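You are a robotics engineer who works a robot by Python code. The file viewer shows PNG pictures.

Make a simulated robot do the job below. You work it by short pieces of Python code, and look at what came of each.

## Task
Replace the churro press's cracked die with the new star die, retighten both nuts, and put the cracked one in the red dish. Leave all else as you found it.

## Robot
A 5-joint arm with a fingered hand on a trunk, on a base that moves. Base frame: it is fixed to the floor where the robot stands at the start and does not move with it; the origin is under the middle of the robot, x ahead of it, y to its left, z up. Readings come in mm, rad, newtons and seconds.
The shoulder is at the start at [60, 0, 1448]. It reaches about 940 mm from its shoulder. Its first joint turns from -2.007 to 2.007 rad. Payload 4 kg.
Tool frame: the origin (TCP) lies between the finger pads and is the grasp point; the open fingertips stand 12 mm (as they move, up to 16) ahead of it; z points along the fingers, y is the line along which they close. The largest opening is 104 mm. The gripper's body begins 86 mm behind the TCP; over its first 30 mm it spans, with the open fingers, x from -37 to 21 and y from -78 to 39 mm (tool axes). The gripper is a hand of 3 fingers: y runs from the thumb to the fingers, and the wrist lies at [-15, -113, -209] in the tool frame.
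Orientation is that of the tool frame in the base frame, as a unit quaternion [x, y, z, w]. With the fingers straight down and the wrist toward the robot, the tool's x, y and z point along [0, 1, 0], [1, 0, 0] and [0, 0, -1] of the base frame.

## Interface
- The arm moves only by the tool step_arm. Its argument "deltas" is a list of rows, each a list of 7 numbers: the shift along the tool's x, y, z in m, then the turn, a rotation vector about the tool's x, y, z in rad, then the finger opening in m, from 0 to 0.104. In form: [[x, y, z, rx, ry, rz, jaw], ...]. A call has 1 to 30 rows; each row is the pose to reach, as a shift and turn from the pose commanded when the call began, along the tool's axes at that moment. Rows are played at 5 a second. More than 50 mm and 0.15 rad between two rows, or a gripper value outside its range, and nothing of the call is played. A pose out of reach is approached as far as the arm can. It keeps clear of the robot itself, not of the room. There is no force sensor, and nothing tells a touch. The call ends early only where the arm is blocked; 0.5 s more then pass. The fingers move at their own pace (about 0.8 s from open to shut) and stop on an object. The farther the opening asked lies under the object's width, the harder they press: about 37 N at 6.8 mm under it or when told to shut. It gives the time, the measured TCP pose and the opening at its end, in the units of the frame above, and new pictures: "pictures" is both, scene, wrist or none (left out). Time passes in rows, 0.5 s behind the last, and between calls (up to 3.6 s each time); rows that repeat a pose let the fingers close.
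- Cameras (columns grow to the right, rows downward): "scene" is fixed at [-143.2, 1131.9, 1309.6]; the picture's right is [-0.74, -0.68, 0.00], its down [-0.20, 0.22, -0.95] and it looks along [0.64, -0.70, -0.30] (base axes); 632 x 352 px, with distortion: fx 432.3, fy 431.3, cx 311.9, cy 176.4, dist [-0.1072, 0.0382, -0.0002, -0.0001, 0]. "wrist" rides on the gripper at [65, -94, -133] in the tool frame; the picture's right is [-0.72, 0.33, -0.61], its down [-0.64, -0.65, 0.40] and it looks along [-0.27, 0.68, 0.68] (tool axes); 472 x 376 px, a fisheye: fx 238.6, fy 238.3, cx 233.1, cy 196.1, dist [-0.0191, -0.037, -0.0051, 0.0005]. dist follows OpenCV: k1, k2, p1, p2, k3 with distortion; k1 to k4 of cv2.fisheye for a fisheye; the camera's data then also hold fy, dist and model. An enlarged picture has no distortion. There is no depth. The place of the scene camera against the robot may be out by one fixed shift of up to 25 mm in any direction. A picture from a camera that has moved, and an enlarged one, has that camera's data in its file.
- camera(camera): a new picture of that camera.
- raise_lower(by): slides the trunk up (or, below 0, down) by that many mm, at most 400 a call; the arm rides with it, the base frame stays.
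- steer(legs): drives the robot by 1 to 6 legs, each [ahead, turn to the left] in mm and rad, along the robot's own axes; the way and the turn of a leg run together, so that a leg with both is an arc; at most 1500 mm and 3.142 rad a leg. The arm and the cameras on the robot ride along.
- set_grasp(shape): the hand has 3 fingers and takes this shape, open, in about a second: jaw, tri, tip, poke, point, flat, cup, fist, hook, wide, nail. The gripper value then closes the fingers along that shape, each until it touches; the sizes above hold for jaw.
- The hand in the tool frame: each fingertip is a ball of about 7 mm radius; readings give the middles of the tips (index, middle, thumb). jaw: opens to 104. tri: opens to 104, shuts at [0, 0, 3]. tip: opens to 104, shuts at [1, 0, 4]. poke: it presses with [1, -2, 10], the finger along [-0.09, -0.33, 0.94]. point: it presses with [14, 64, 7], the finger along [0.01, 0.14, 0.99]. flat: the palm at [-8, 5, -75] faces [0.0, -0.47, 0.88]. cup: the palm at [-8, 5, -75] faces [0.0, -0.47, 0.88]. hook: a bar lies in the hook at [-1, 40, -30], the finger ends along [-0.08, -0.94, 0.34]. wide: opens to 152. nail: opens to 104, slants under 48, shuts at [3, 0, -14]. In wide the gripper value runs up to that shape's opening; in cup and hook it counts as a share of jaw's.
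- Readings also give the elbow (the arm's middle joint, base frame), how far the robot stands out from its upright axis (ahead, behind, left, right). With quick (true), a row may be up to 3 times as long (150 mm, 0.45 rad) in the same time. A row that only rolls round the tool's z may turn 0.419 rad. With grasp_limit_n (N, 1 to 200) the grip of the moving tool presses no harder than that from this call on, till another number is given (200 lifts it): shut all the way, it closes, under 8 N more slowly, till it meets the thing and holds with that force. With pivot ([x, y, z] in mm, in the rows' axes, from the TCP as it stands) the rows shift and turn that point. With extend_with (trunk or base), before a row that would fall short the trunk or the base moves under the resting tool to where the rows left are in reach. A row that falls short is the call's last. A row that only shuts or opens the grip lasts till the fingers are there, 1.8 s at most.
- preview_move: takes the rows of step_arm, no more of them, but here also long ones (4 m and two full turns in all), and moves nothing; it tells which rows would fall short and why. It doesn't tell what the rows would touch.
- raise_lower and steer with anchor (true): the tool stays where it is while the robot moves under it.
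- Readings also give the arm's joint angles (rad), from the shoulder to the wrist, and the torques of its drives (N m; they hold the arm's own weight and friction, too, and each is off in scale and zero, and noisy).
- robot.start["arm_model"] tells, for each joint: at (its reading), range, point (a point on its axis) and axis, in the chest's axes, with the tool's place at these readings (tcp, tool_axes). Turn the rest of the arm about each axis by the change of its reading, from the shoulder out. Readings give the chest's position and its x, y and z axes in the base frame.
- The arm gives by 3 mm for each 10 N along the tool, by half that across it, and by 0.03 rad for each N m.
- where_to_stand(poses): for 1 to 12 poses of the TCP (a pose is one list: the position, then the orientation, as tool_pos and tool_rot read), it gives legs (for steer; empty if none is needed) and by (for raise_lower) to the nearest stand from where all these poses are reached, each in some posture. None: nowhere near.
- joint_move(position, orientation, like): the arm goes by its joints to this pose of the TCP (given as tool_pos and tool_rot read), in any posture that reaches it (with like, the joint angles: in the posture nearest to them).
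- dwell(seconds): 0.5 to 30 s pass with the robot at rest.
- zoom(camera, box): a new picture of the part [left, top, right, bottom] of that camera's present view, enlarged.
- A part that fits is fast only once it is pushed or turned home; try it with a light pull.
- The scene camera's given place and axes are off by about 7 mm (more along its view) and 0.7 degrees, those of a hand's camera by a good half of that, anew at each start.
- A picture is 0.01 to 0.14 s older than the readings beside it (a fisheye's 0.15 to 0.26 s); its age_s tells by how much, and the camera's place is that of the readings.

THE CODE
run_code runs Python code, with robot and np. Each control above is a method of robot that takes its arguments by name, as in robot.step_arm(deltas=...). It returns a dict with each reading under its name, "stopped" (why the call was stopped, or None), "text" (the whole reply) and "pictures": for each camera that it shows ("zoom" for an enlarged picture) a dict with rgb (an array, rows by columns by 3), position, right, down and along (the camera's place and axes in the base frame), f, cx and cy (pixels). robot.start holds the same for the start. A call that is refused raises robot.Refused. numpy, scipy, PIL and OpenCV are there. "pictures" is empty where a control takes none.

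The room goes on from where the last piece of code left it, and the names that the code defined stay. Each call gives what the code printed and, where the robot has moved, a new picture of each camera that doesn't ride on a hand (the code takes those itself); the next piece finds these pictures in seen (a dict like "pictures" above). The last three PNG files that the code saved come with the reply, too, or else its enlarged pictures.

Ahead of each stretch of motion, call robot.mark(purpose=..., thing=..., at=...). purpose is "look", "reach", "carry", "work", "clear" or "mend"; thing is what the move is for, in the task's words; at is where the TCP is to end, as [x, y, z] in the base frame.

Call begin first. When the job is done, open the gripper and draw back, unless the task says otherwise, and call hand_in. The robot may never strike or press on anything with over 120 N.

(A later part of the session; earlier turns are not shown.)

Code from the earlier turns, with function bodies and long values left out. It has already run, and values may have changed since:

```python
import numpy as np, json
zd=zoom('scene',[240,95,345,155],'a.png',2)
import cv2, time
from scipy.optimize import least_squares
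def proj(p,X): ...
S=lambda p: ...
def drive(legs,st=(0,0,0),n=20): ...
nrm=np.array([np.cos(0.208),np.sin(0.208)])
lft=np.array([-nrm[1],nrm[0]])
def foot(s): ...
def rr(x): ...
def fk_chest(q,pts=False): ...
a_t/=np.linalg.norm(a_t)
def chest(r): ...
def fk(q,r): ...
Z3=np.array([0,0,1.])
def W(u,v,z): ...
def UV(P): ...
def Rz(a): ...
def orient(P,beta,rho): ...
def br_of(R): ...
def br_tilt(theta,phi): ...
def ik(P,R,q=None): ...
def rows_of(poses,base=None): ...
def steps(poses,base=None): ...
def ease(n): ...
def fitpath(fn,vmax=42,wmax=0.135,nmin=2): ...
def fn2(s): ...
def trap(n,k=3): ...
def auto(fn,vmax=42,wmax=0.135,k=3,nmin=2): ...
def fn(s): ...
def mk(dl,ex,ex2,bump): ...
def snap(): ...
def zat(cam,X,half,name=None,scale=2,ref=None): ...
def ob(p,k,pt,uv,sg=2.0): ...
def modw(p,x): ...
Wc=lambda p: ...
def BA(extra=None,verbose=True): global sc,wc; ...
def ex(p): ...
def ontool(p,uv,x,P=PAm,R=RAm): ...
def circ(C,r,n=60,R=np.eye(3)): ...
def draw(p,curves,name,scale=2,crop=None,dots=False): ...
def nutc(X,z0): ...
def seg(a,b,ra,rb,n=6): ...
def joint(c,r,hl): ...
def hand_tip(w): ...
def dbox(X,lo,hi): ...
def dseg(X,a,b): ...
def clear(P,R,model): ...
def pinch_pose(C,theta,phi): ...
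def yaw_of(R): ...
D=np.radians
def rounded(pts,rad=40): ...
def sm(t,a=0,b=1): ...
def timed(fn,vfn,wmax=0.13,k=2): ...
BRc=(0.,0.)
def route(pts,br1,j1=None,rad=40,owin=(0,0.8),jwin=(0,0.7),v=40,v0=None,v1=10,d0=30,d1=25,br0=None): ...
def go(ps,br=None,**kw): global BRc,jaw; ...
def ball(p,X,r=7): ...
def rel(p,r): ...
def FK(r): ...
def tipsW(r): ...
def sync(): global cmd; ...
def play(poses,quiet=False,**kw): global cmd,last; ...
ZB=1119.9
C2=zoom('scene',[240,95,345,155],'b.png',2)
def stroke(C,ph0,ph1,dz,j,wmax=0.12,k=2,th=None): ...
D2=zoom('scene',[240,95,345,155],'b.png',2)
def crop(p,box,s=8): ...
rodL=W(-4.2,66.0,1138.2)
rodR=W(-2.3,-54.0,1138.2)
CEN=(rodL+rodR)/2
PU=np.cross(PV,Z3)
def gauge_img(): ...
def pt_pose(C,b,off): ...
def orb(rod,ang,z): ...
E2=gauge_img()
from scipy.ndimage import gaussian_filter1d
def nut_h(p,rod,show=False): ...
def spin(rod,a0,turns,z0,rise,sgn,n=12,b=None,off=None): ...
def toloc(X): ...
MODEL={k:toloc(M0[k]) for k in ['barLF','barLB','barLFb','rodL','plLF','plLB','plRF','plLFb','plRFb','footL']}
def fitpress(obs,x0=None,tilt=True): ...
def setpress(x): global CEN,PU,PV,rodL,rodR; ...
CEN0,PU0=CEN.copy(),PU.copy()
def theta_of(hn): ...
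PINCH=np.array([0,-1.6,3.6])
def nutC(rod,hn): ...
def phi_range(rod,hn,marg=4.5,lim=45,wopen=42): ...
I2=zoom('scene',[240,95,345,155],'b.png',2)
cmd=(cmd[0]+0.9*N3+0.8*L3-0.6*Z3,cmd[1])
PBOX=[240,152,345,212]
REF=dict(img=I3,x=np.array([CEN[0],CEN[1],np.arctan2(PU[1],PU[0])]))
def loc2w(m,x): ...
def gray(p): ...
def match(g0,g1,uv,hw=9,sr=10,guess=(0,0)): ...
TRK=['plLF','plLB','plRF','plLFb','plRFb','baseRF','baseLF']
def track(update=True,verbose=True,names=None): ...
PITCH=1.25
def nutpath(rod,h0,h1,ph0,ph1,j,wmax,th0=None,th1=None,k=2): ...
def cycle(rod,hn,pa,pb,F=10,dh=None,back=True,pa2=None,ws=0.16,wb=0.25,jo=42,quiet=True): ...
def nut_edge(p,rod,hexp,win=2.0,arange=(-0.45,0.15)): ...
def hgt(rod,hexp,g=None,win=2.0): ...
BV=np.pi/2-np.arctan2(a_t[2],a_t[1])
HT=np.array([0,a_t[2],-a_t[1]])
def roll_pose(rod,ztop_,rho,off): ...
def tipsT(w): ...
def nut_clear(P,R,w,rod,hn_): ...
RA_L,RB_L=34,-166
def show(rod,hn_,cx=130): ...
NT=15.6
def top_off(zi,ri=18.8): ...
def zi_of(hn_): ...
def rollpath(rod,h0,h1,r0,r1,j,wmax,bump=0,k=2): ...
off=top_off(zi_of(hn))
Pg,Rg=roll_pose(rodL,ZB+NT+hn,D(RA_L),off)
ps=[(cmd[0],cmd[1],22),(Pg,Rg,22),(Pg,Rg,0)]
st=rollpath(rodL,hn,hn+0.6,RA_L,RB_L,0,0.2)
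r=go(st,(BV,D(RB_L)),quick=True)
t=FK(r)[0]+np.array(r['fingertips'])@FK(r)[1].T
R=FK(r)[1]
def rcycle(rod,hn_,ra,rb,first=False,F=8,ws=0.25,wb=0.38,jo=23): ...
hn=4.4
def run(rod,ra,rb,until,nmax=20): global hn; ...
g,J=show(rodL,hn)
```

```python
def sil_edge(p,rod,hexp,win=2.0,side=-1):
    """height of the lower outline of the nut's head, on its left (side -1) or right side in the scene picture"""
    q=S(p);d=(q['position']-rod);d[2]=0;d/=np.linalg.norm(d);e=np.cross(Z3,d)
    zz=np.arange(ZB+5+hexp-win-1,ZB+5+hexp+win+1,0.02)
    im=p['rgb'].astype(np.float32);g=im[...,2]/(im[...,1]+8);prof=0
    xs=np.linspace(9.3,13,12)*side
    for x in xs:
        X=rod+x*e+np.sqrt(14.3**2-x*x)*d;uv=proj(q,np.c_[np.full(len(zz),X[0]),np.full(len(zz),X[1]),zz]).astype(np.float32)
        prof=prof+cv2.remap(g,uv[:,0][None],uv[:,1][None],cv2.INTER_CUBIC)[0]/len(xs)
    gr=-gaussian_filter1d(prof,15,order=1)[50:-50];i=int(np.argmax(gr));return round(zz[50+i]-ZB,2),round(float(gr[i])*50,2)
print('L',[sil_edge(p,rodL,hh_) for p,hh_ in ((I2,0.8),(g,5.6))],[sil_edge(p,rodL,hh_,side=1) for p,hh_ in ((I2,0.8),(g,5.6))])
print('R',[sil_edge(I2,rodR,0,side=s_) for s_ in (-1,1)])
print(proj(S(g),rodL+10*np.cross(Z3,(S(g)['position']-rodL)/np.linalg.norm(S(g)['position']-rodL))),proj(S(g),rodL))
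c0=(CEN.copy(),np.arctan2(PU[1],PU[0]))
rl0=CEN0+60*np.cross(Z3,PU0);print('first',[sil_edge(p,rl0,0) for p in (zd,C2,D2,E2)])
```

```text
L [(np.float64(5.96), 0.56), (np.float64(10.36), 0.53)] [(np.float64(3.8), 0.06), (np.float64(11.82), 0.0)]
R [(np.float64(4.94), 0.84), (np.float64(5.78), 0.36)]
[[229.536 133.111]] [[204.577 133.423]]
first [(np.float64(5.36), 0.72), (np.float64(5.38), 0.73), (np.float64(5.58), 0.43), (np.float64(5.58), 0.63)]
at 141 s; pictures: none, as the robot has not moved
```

```python
PITCH=1.0
HL0=5.16;HR0=4.94
def hgt(rod,hexp,g=None,win=1.5):
    g=gauge_img() if g is None else g
    z,q=sil_edge(g,rod,hexp,win)
    return round(float(z-(HL0 if np.allclose(rod,rodL) else HR0)),2)
hn=5.25
def run(rod,ra,rb,until,nmax=20,first=False,**kw):
    global hn
    up=ra>rb
    for i in range(nmax):
        if (hn>=until) if up else (hn<=until): break
        r,hp=rcycle(rod,hn,ra,rb,first=first and i==0,**kw)
        d=track(verbose=False);hs=hgt(rod,hp);e=FK(r)[0]-cmd[0]
        print(i,'t',r['clock'],'planned',round(hp,2),'seen',hs,'press',None if d is None else d.round(3),'w',r['width'],'err',e.round(1))
        if r['stopped'] or d is None or abs(hs-hp)>0.35 or np.abs(d[:2]).max()>1: hn=hs;print('check');break
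        hn=0.5*(hs+hp)
run(rodL,RA_L,RB_L,11.9,ws=0.32,wb=0.43)
g,J=show(rodL,hn)
```

```text
0 t 147.8 planned 5.81 seen 5.39 press [-0.078  0.093  0.   ] w 11.4 err [-1.5 -0.2 -0.6]
check
at 148 s; pictures: scene, b.png, a.png
```

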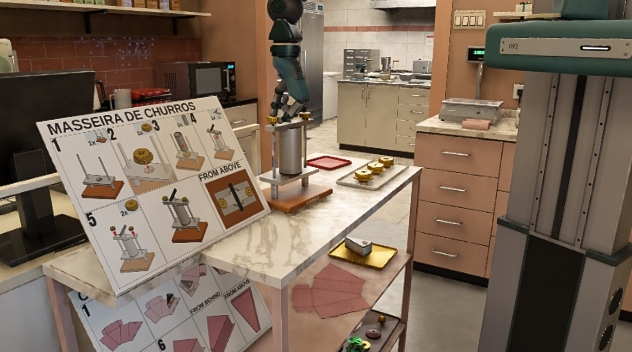

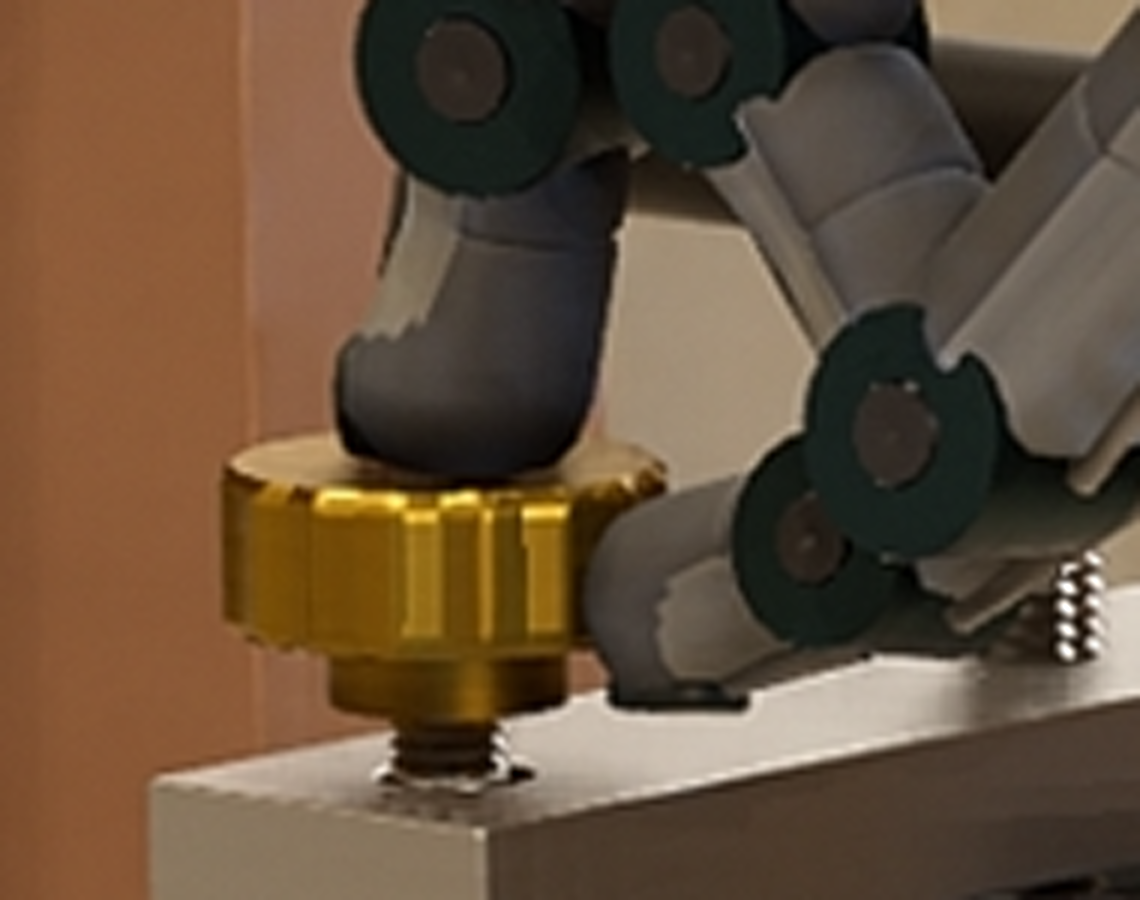

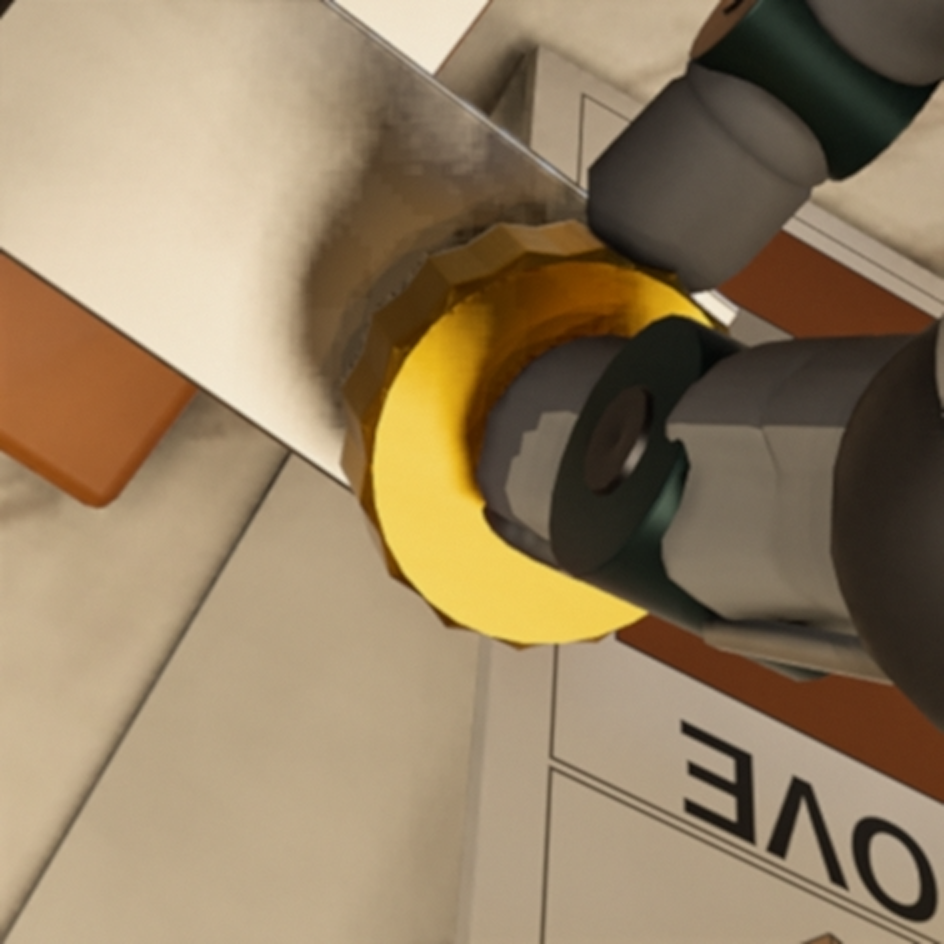

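```python
robot.mark(purpose='work',thing='left nut',at=(cmd[0]+[0,0,2.5]).tolist())
r=go([(cmd[0]+[0,0,1.25],cmd[1],0),(cmd[0]+[0,0,2.5],cmd[1],0)])
g,J=show(rodL,hn);print(hgt(rodL,6.5,g,2.5));track()
```

```text
t 148.4 uvz [ -17.4   74.1 1142.8] err uvz [-1.4 -1.   0. ] [ 0.001 -0.003 -0.002] w 11.3 tq [  1.42 -17.45  -5.26  -0.2   -0.06] tips [[0.8, 8.6, 3.0], [-8.2, -2.9, -53.6], [0.6, -9.2, 1.8]]
5.28
press moved [-0.   -0.    0.01] now [-11.2  14.5] -5.91 n 7 rms 0.09
at 148 s; pictures: scene, b.png, a.png
```

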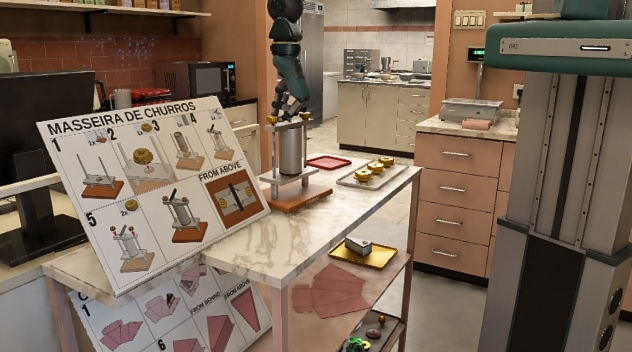

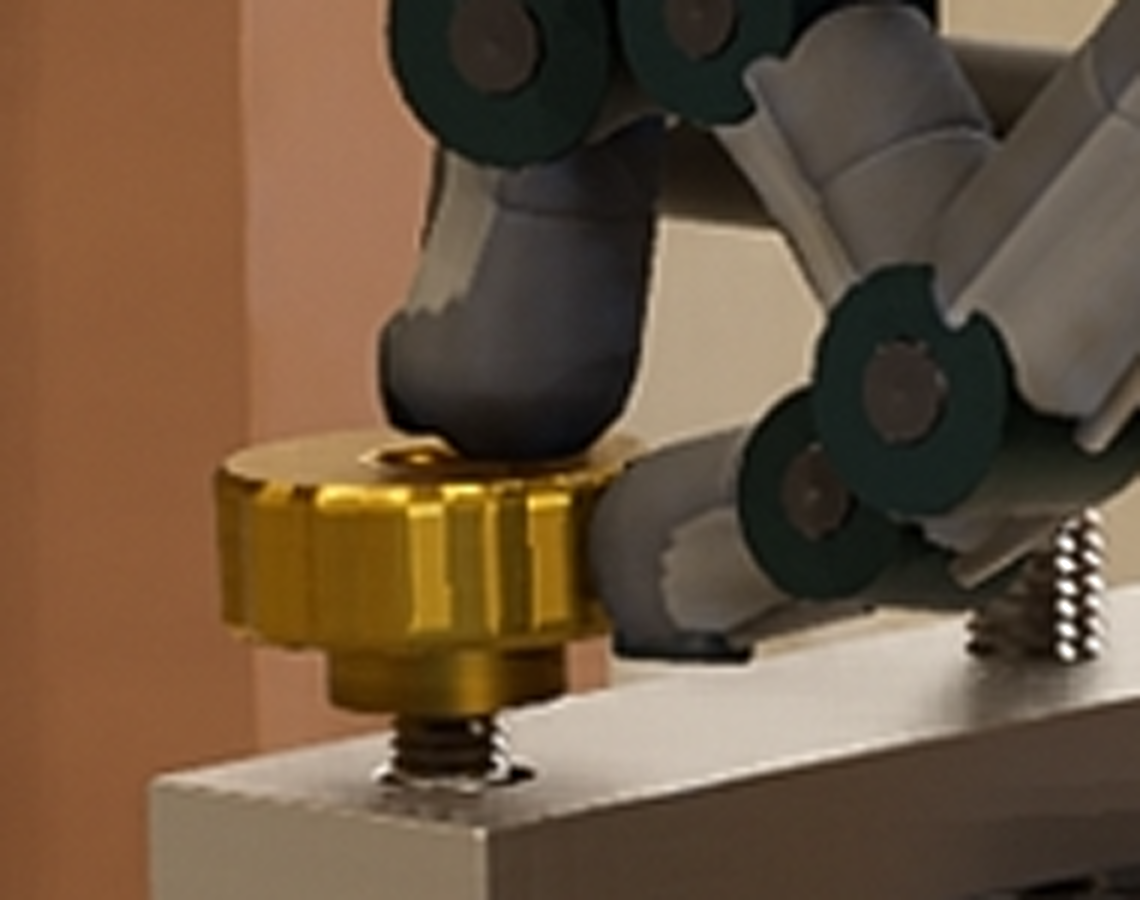

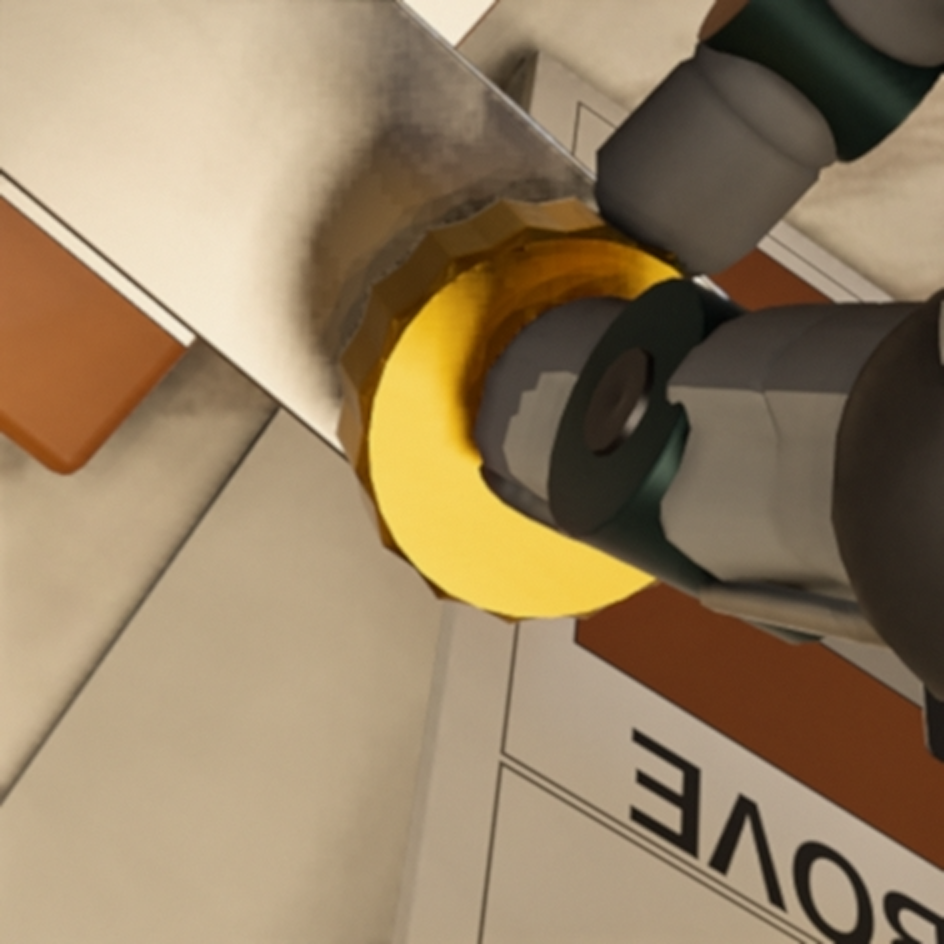

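```python
PITCH=1.25;HFREE=5.3;hn=5.3
Pg,Rg=pinch_pose(nutC(rodL,hn),0,0)
pre=[(cmd[0],cmd[1],24)];jaw=24
def swing(P1,br1,j1,lift,wmax=0.3,jwin=(0.1,0.6),bwin=(0,1),rwin=(0,1),lw=0.2):
    P0=cmd[0];b0=np.array(BRc);b1=np.array(br1[:2]);j0=jaw
    def fn(t):
        P=P0+(P1-P0)*sm(t,0.1,0.9)+[0,0,lift*min(sm(t,0,lw),1-sm(t,1-lw,1))]
        b=[b0[0]+(b1[0]-b0[0])*sm(t,*bwin),b0[1]+(b1[1]-b0[1])*np.clip((t-rwin[0])/(rwin[1]-rwin[0]),0,1)]
        return P,orient(P,*b),j0+(j1-j0)*sm(t,*jwin)
    return auto(fn,9,wmax)
ps=swing(Pg,(0,0),42,17,wmax=0.28,jwin=(0.3,0.8),bwin=(0.15,0.85),rwin=(0.05,0.88))
for P,R,j in ps: print(UV(P).round(),round(j),round(yaw_of(R)),clear(P,R,hand_tip(j)),nut_clear(P,R,j,rodL,hn))
print(robot.preview_move(deltas=rows_of(pre+ps))['text'])
```

```text
[ -16.   75. 1146.] 24 -178 [ 6.8 39.8 48.  92.8] 1.3
[ -16.   75. 1151.] 24 172 [11.2 42.4 46.  97.6] 1.3
[ -16.   75. 1159.] 24 158 [ 17.8  39.7  43.8 103.8] 1.5
[ -15.   75. 1159.] 24 141 [ 17.3  35.9  40.  106.1] -0.1
[ -13.   75. 1159.] 24 123 [ 16.5  32.1  36.5 101.2] -2.5
[ -12.   75. 1159.] 26 104 [15.9 28.2 32.3 94.5] -4.1
[ -10.   75. 1158.] 29 87 [15.7 24.9 29.1 85.3] -4.4
[  -9.   75. 1158.] 33 72 [16.4 22.8 27.9 78.5] -3.0
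[  -7.   75. 1157.] 36 58 [18.1 22.7 29.6 74.1] 0.5
[  -6.   74. 1157.] 39 46 [20.9 25.2 32.9 70.7] 4.7
[  -5.   74. 1156.] 42 34 [24.5 29.1 37.7 69.8] 8.3
[  -4.   74. 1155.] 42 21 [26.4 32.7 43.7 69. ] 9.6
[  -3.   74. 1148.] 42 12 [20.1 35.4 42.9 67.4] 5.3
[  -3.   74. 1142.] 42 12 [15.  34.9 40.3 65.1] 4.8
[  -3.   74. 1139.] 42 12 [12.6 34.6 39.2 64.1] 4.8
every row is in reach
fingertips at the last pose, as now bent (base frame): [[607.0, 477.0, 1136.0], [598.0, 464.0, 1193.0], [590.0, 471.0, 1137.0]]
at 148 s; pictures: scene
```

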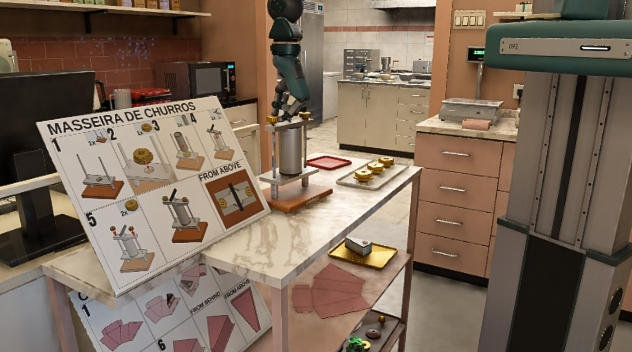

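```python
def regrip(rod,hn_,b0,off0,j0,b1,off1,j1,lift,bwin,rwin,jwin,owin,wmax=0.28,lw=0.15):
    def fn(t):
        b=[b0[0]+(b1[0]-b0[0])*sm(t,*bwin),b0[1]+(b1[1]-b0[1])*np.clip((t-rwin[0])/(rwin[1]-rwin[0]),0,1)]
        o=off0+(off1-off0)*sm(t,*owin)
        P,R=pt_pose([rod[0],rod[1],ZB+NT+hn_+lift*min(sm(t,0,lw),1-sm(t,1-lw,1))],b,o)
        return P,R,j0+(j1-j0)*sm(t,*jwin)
    return auto(fn,9,wmax)
def off_now(rod,hn_): return cmd[1].T@(np.array([rod[0],rod[1],ZB+NT+hn_])-cmd[0])
OFFP=PINCH+[0,0,-(NT-10.3)]
ps=regrip(rodL,hn,BRc,off_now(rodL,hn),26,(0,0),OFFP,42,7,(0.35,0.95),(0,0.85),(0.1,0.75),(0.35,0.95))
for P,R,j in ps: print(UV(P).round(),round(j),round(yaw_of(R)),clear(P,R,hand_tip(j)),nut_clear(P,R,j,rodL,hn))
pre=[(cmd[0],cmd[1],26)]
print(robot.preview_move(deltas=rows_of(pre+ps))['text'])
```

```text
[ -16.   76. 1143.] 26 177 [ 5.8 44.4 47.5 92.3] 2.2
[ -15.   78. 1147.] 26 166 [ 7.6 43.1 46.5 95.1] 2.1
[ -14.   81. 1150.] 27 151 [ 8.3 41.4 44.9 97.8] 2.3
[ -12.   83. 1150.] 28 135 [ 6.7 39.3 42.8 96. ] 3.0
[  -9.   84. 1150.] 31 119 [ 7.8 36.3 40.1 89.7] 4.0
[  -6.   85. 1150.] 34 102 [ 9.8 33.3 36.6 77.6] 4.8
[  -4.   84. 1150.] 36 84 [10.4 30.4 33.6 65.9] 5.2
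[  -2.   81. 1149.] 39 67 [10.1 28.6 32.6 58.7] 5.8
[  -1.   79. 1149.] 41 52 [ 9.6 28.8 34.  57. ] 6.6
[  -2.   77. 1149.] 42 39 [12.2 30.1 36.6 58.8] 7.2
[  -2.   75. 1148.] 42 26 [15.7 31.7 41.4 61.1] 6.3
[  -3.   74. 1147.] 42 14 [18.2 35.  43.8 65. ] 5.2
[  -3.   74. 1142.] 42 12 [15.1 34.9 40.3 65.1] 4.8
[  -3.   74. 1139.] 42 12 [12.6 34.6 39.2 64.1] 4.8
every row is in reach
fingertips at the last pose, as now bent (base frame): [[607.0, 477.0, 1136.0], [598.0, 464.0, 1193.0], [590.0, 471.0, 1137.0]]
at 148 s; pictures: scene
```

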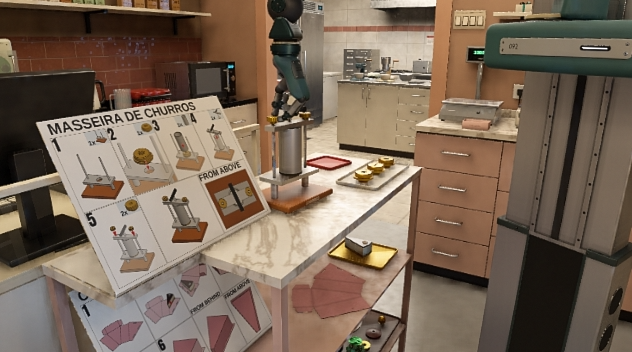

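```python
robot.mark(purpose='reach',thing='left nut',at=ps[-1][0].tolist())
r=go(pre+ps+[(ps[-1][0],ps[-1][1],42),(ps[-1][0],ps[-1][1],18)],(0,0),quick=True,grasp_limit_n=12)
track();g,J=show(rodL,hn);print(hgt(rodL,5.3,g))
```

```text
t 153.7 uvz [  -3.5   73.4 1140.4] err uvz [-0.1 -0.9  1.3] [-0.001 -0.001  0.001] w 22.2 tq [  1.14 -16.28  -4.68  -0.97  -0.03] tips [[0.6, 17.5, 3.5], [-7.8, -4.3, -53.3], [0.1, -19.9, 2.8]]
press moved [ 0.01 -0.03 -0.02] now [-11.2  14.5] -5.93 n 7 rms 0.12
5.32
at 154 s; pictures: scene, b.png, a.png
```

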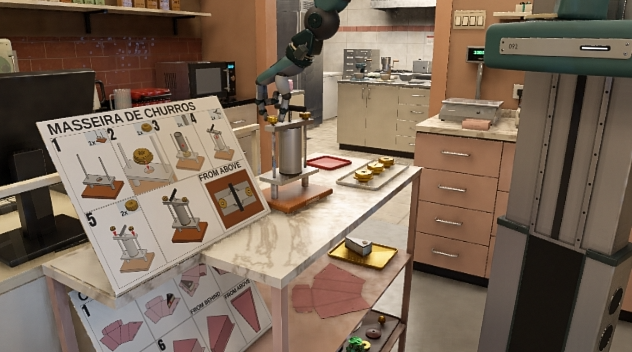

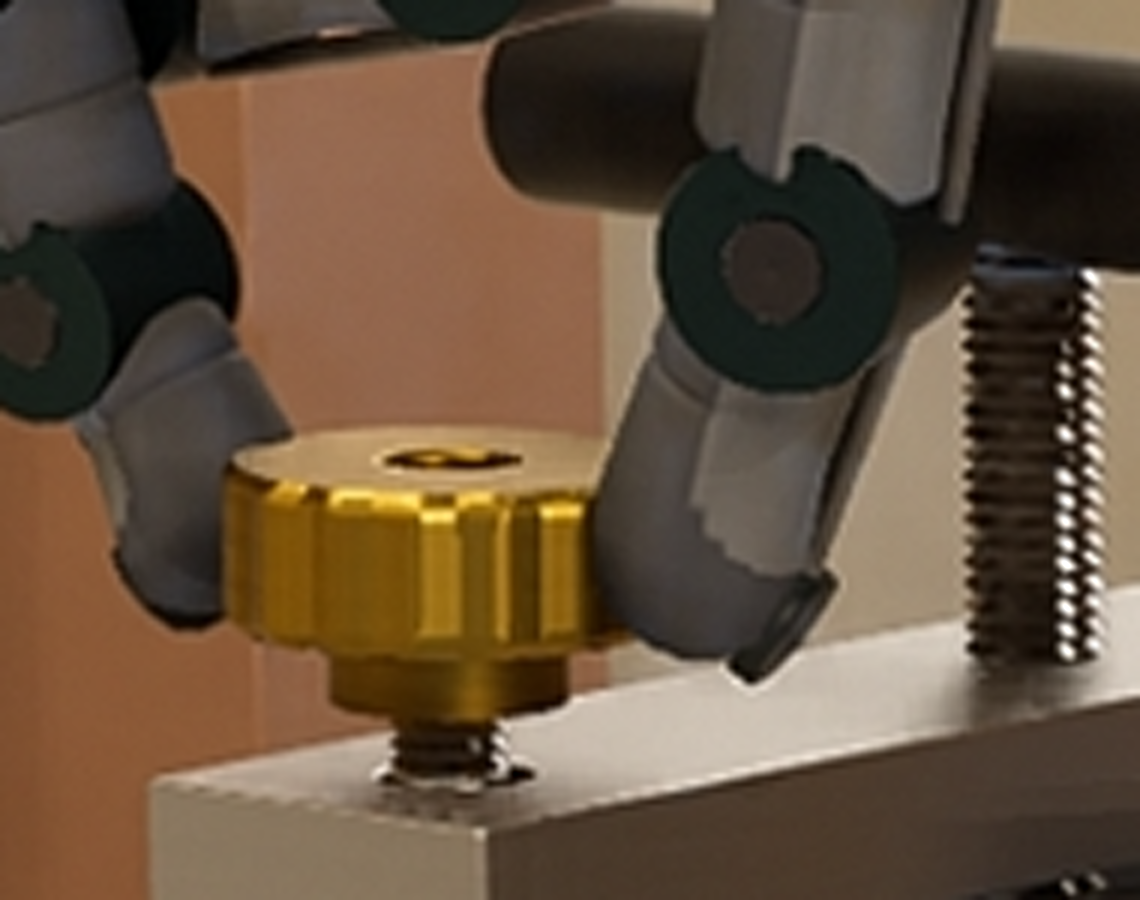

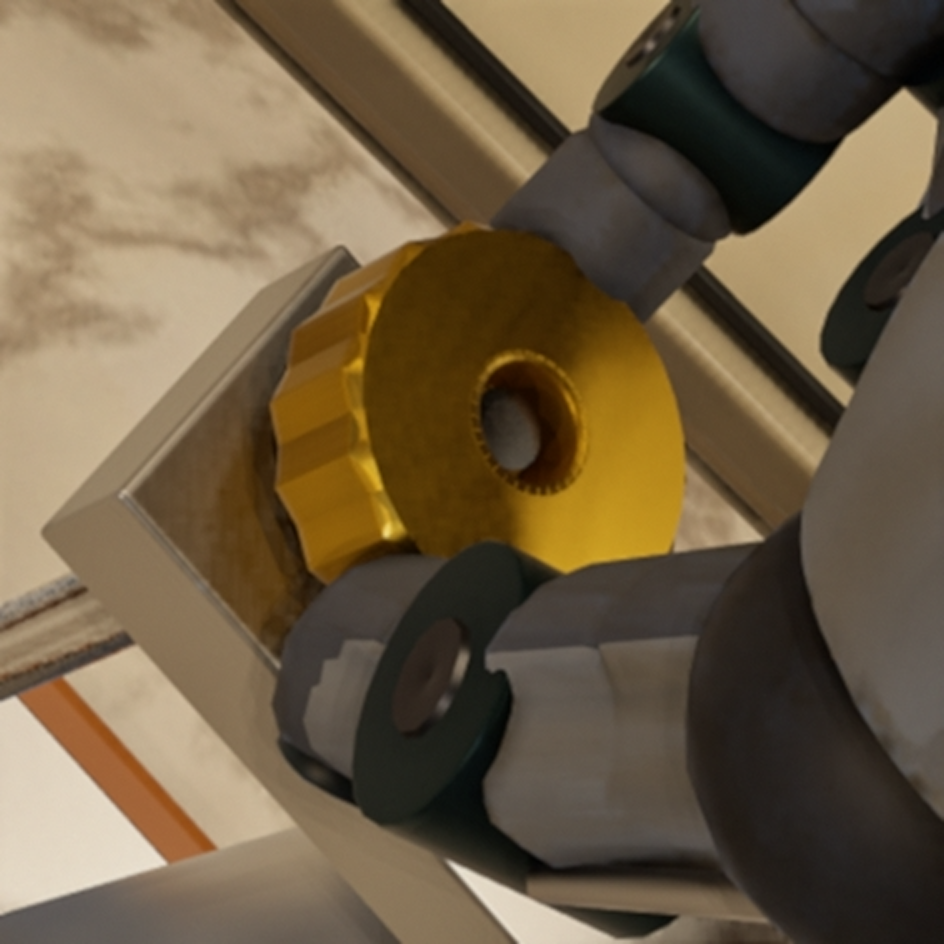

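```python
GRIP_L=dict(P=cmd[0].copy(),R=cmd[1].copy(),img=J)
ZT=921.8
NUTL=W(-115,155,ZT)
Pd,Rd=pinch_pose(NUTL+[0,0,10.3],0,0)
robot.mark(purpose='carry',thing='left nut',at=Pd.tolist())
P0=cmd[0].copy()
r=go([(P0+[0,0,z],cmd[1],18) for z in (1.5,4)])
g=gauge_img();hs=hgt(rodL,8,g,3);print(hs);d=track()
if hs>8 and np.abs(d[:2]).max()<0.6:
    ps=route([P0+[0,0,32],np.r_[(P0[:2]*0.25+Pd[:2]*0.75),P0[2]+25],Pd+[0,0,90],Pd+[0,0,5]],(0,0),rad=[10,50,50],v=40,v0=5,d0=12,v1=8,d1=10)
    print(len(ps));r=go(ps,(0,0))
    K1=zat('wrist',NUTL+[0,0,15],42,'a.png');K2=zat('scene',NUTL+[0,0,15],53,'b.png');track()
else: g,J=show(rodL,hn)
```

```text
t 154.6 uvz [  -3.5   73.4 1143.5] err uvz [-0.1 -1.   0.4] [-0.001  0.     0.001] w 22.3 tq [  1.02 -17.05  -4.28  -0.91  -0.04] tips [[1.1, 18.3, 4.6], [-8.5, -3.3, -58.7], [0.3, -19.1, 3.3]]
8.32
press moved [-0.    0.02  0.02] now [-11.2  14.5] -5.9 n 7 rms 0.14
17
t 158.3 uvz [-113.7  154.8  941.5] err uvz [-0.2 -0.6  0.8] [-0.     0.    -0.001] w 22.3 tq [  0.73 -17.27  -1.1   -1.03   0.  ] tips [[1.1, 18.3, 4.6], [-8.5, -3.3, -58.7], [0.3, -19.1, 3.3]]
press moved [ 0.13 -0.39 -0.13] now [-11.   14.1] -6.04 n 5 rms 6.67
at 158 s; pictures: scene, a.png, b.png
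```

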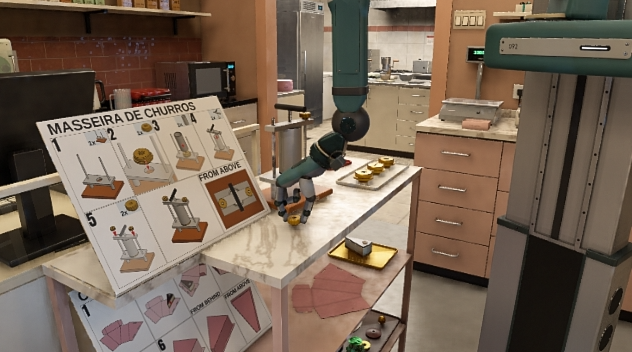

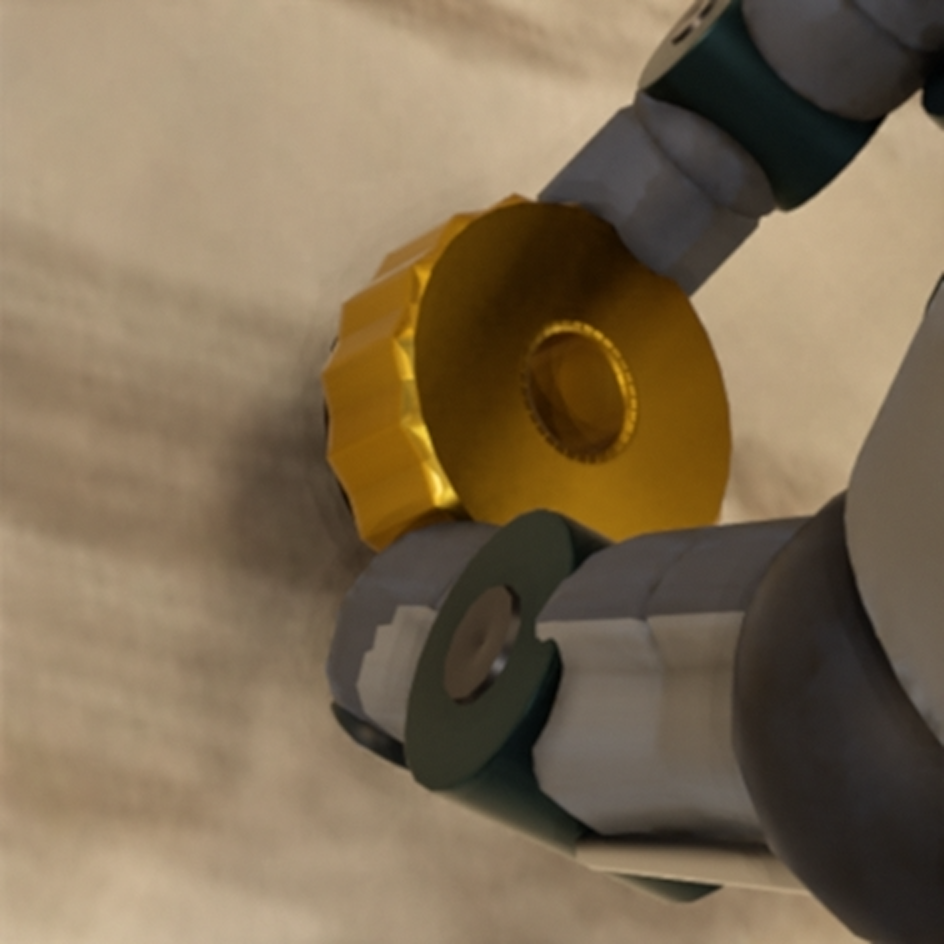

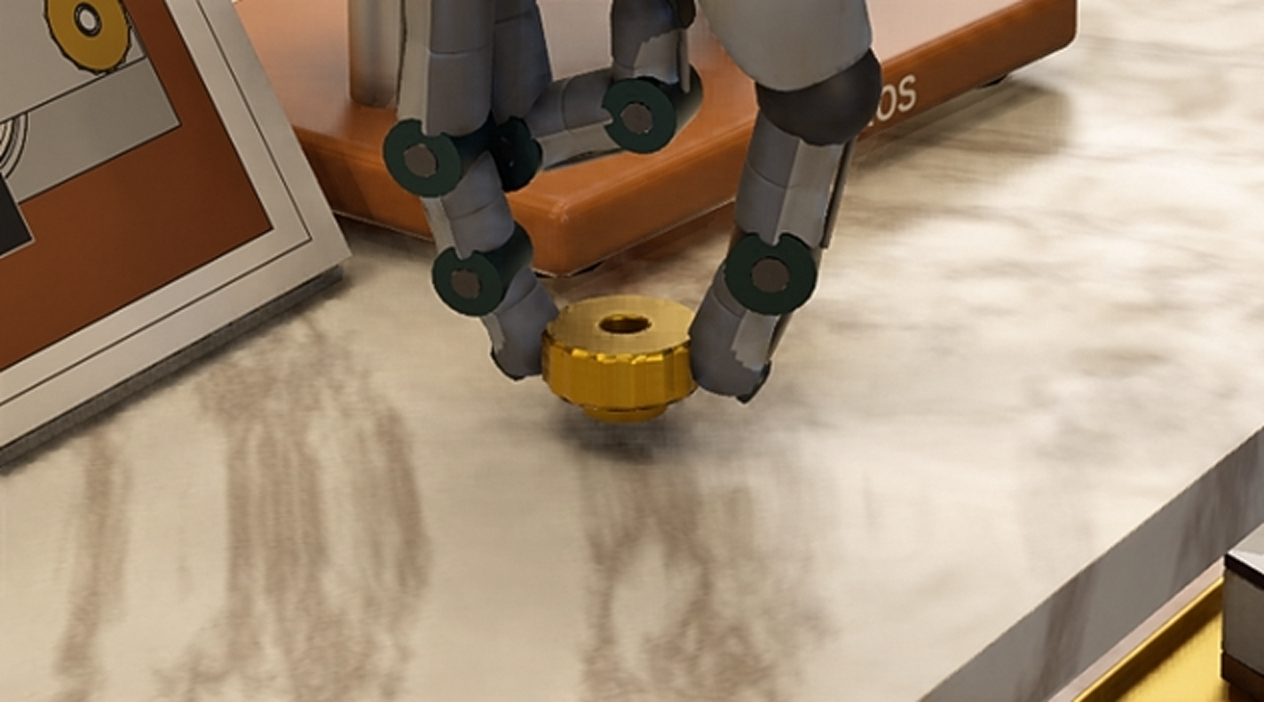

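```python
setpress([*(W(-11.2,14.5,0)[:2]),0.208+D(-5.92)])
_track=track
def track(update=True,verbose=True,names=None):
    p=robot.zoom(camera='scene',box=PBOX)['pictures']['zoom'];q=S(p);g0=gray(REF['img']);g1=gray(p);x0=REF['x'];ob_=[]
    xc=np.array([CEN[0],CEN[1],np.arctan2(PU[1],PU[0])])
    for n in (names or TRK):
        uv=proj(q,loc2w(MODEL[n],x0))[0];gs=proj(q,loc2w(MODEL[n],xc))[0]-uv
        d,sc_=match(g0,g1,uv,guess=gs)
        if sc_>0.9: ob_.append((n,uv+d))
    if len(ob_)<4: print('track: hidden');return None
    f=lambda x: np.concatenate([proj(q,loc2w(MODEL[n],x))[0]-uv for n,uv in ob_])
    s=least_squares(f,xc,x_scale=[1,1,.01],loss='soft_l1',f_scale=0.2)
    d=s.x-xc;rms=np.sqrt((s.fun**2).mean())
    if verbose: print('press moved',np.round([d[:2]@nrm,d[:2]@lft,np.degrees(d[2])],2),'now',UV(np.r_[s.x[:2],0])[:2].round(1),np.degrees(s.x[2]-0.208).round(2),'n',len(ob_),'rms',rms.round(2))
    if rms>0.5: print('track: poor fit');return None
    if update: setpress(s.x)
    return d
Pd2=Pd-[0,0,1.0]
r=go([(Pd+[0,0,2],Rd,18),(Pd2,Rd,18),(Pd2,Rd,18),(Pd2,Rd,44)])
PUT_L=(Pd2.copy(),Rd.copy())
K1=zat('wrist',NUTL+[0,0,15],42,'a.png');K2=zat('scene',NUTL+[0,0,15],53,'b.png')
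ph0,ph1=phi_range(rodR,0);print(ph0,ph1)
th=theta_of(0);Pg,Rg=pinch_pose(nutC(rodR,0),th,D(ph0));b=br_tilt(th,D(ph0))
ps=route([Pd2+[0,0,70],W(-125,60,1130),Pg+[0,0,75],Pg],b,42,rad=[45,80,45],owin=(0.3,0.88),v=45,v0=12,d0=15,v1=8,d1=15)
for P,R,j in ps: print(UV(P).round(),round(j),clear(P,R,hand_tip(j)),nut_clear(P,R,j,rodR,0))
print(robot.preview_move(deltas=rows_of(ps))['text'])
```

```text
t 160.1 uvz [-113.3  155.   936.7] err uvz [ 0.2 -0.4  2. ] [ 0.001 -0.001 -0.001] w 43.1 tq [  0.84 -16.77  -1.18  -0.9   -0.02] tips [[0.0, 29.1, 4.3], [-8.9, -3.9, -48.3], [-1.1, -31.0, 3.3]]
-45 21
[-113.  155.  941.] 44 [ 95.3 127.7 145.6  55.5] 177.7
[-113.  155.  953.] 44 [ 89.2 122.7 141.6  61. ] 174.9
[-114.  155.  971.] 44 [ 79.9 116.5 136.2  69.7] 171.3
[-114.  149. 1000.] 44 [ 67.6 104.9 126.   83.7] 163.9
[-117.  130. 1038.] 43 [ 58.1  83.  107.5 102.5] 146.0
[-120.  103. 1073.] 43 [ 55.6  57.1  88.7 124.2] 123.8
[-119.   86. 1095.] 43 [ 53.1  43.8  78.9 137. ] 110.0
[-116.   73. 1109.] 43 [ 52.6  32.4  68.8 146.2] 94.4
[-112.   61. 1122.] 42 [ 50.   21.1  58.7 154.6] 80.9
[-106.   50. 1133.] 42 [ 48.5  12.2  53.2 161.6] 70.6
[-100.   39. 1143.] 42 [ 45.8   3.8  45.5 167.8] 62.5
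[ -92.   28. 1152.] 42 [ 42.5   0.7  39.8 173.5] 52.3
[ -83.   18. 1160.] 42 [ 41.    2.1  37.2 178.9] 43.8
[ -72.    6. 1169.] 42 [ 42.3  15.2  35.5 184.2] 37.7
[ -59.   -7. 1178.] 42 [ 48.2  20.2  40.8 190.3] 34.4
[ -43.  -23. 1190.] 42 [ 58.6  24.   51.6 192. ] 42.6
[ -22.  -45. 1186.] 42 [ 54.8  31.7  42.2 188.6] 39.6
[ -18.  -48. 1166.] 42 [ 35.1  24.8  32.5 182.9] 21.8
[ -18.  -48. 1153.] 42 [ 22.5  24.6  30.7 179.4] 11.6
[ -18.  -48. 1144.] 42 [ 14.5  25.8  30.7 177.2] 7.3
[ -18.  -48. 1137.] 42 [  7.3  25.5  30.7 175.1] 4.7
[ -18.  -48. 1133.] 42 [  4.2  25.7  30.7 174.1] 4.6
every row is in reach
fingertips at the last pose, as now bent (base frame): [[632.0, 332.0, 1127.0], [581.0, 321.0, 1160.0], [588.0, 371.0, 1132.0]]
at 160 s; pictures: scene, a.png, b.png
```

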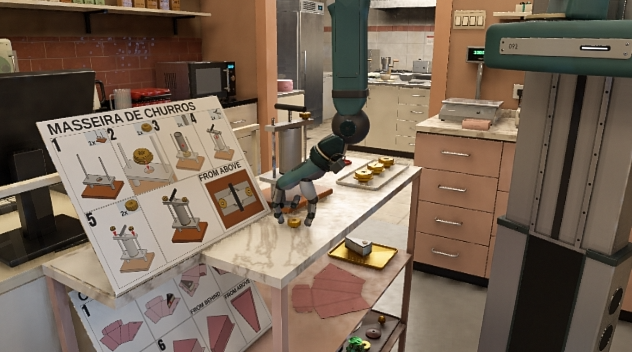

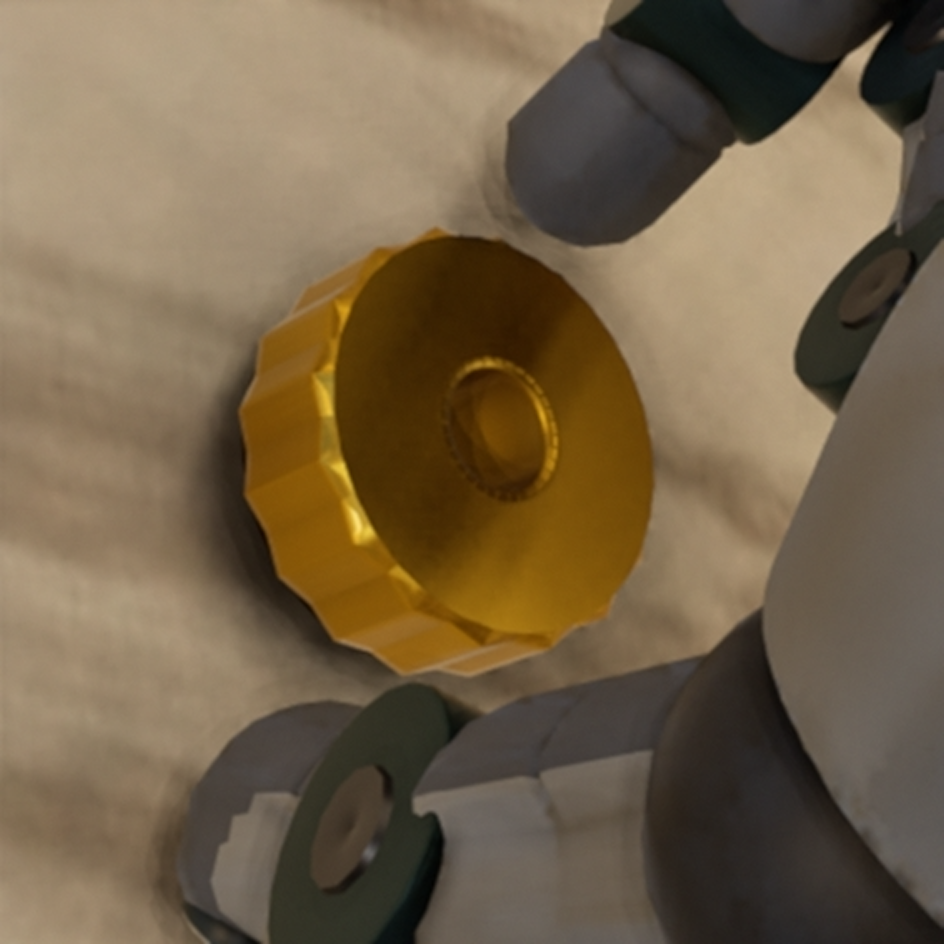

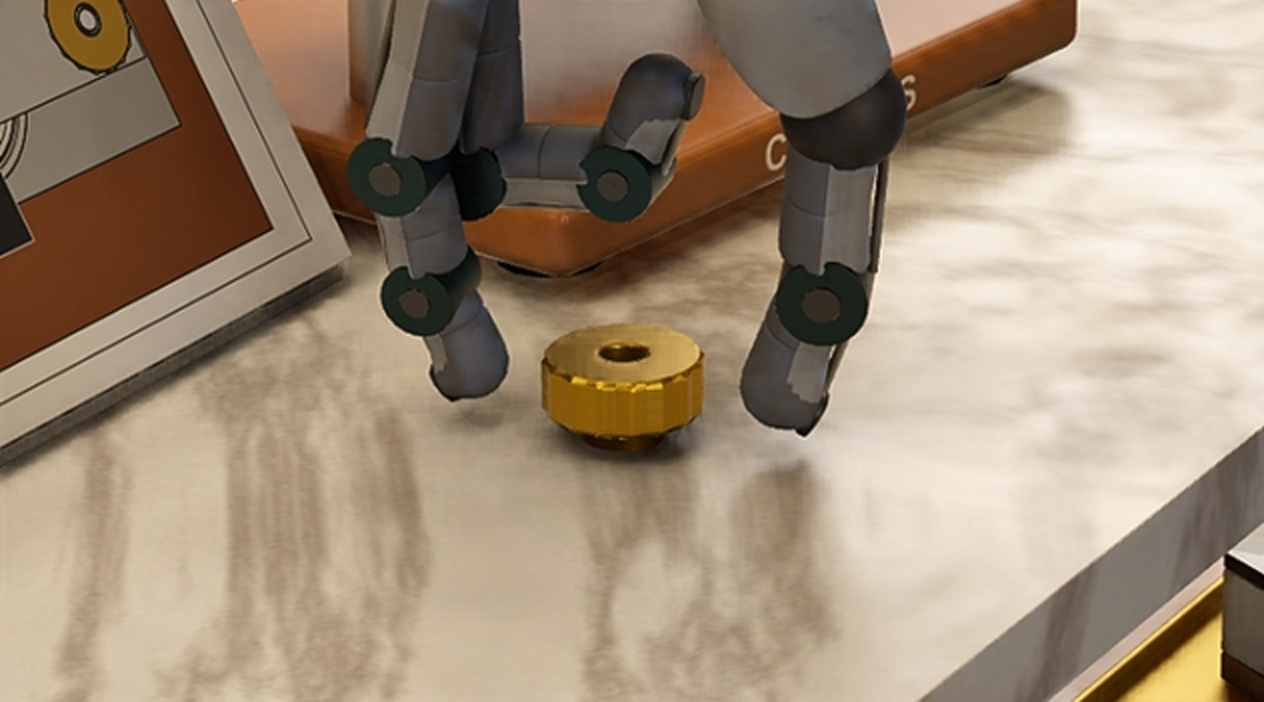

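```python
ps=route([Pd2+[0,0,70],W(-140,30,1175),Pg+[0,0,75],Pg+[0,0,16]],b,42,rad=[45,80,40],owin=(0.3,0.92),v=45,v0=12,d0=15,v1=10,d1=8)
print(len(ps),np.array([clear(P,R,hand_tip(j)) for P,R,j in ps]).min(0))
robot.mark(purpose='reach',thing='right nut',at=Pg.tolist())
r=go(ps,b);r=robot.dwell(seconds=0.5);last=r
track();M1=zat('wrist',rodR-[0,0,6],42);draw(Wc(M1),nutc(rodR,ZB),'a.png')
g=gauge_img();draw(S(g),nutc(rodR,ZB),'b.png',5,(1400,150,2500,900))
```

```text
21 [18.4 24.5 30.7 55.4]
t 164.6 uvz [ -18.5  -48.3 1149.6] err uvz [-0.  -0.2  1. ] [ 0.002  0.001 -0.002] w 42.1 tq [  1.22 -15.22  -2.78  -1.28  -0.11] tips [[-0.1, 27.7, 4.4], [-9.1, -3.0, -46.7], [-0.2, -29.1, 3.3]]
press moved [ 0.02  0.02 -0.02] now [-11.2  14.5] -5.94 n 7 rms 0.15
at 165 s; pictures: scene, a.png, b.png
```

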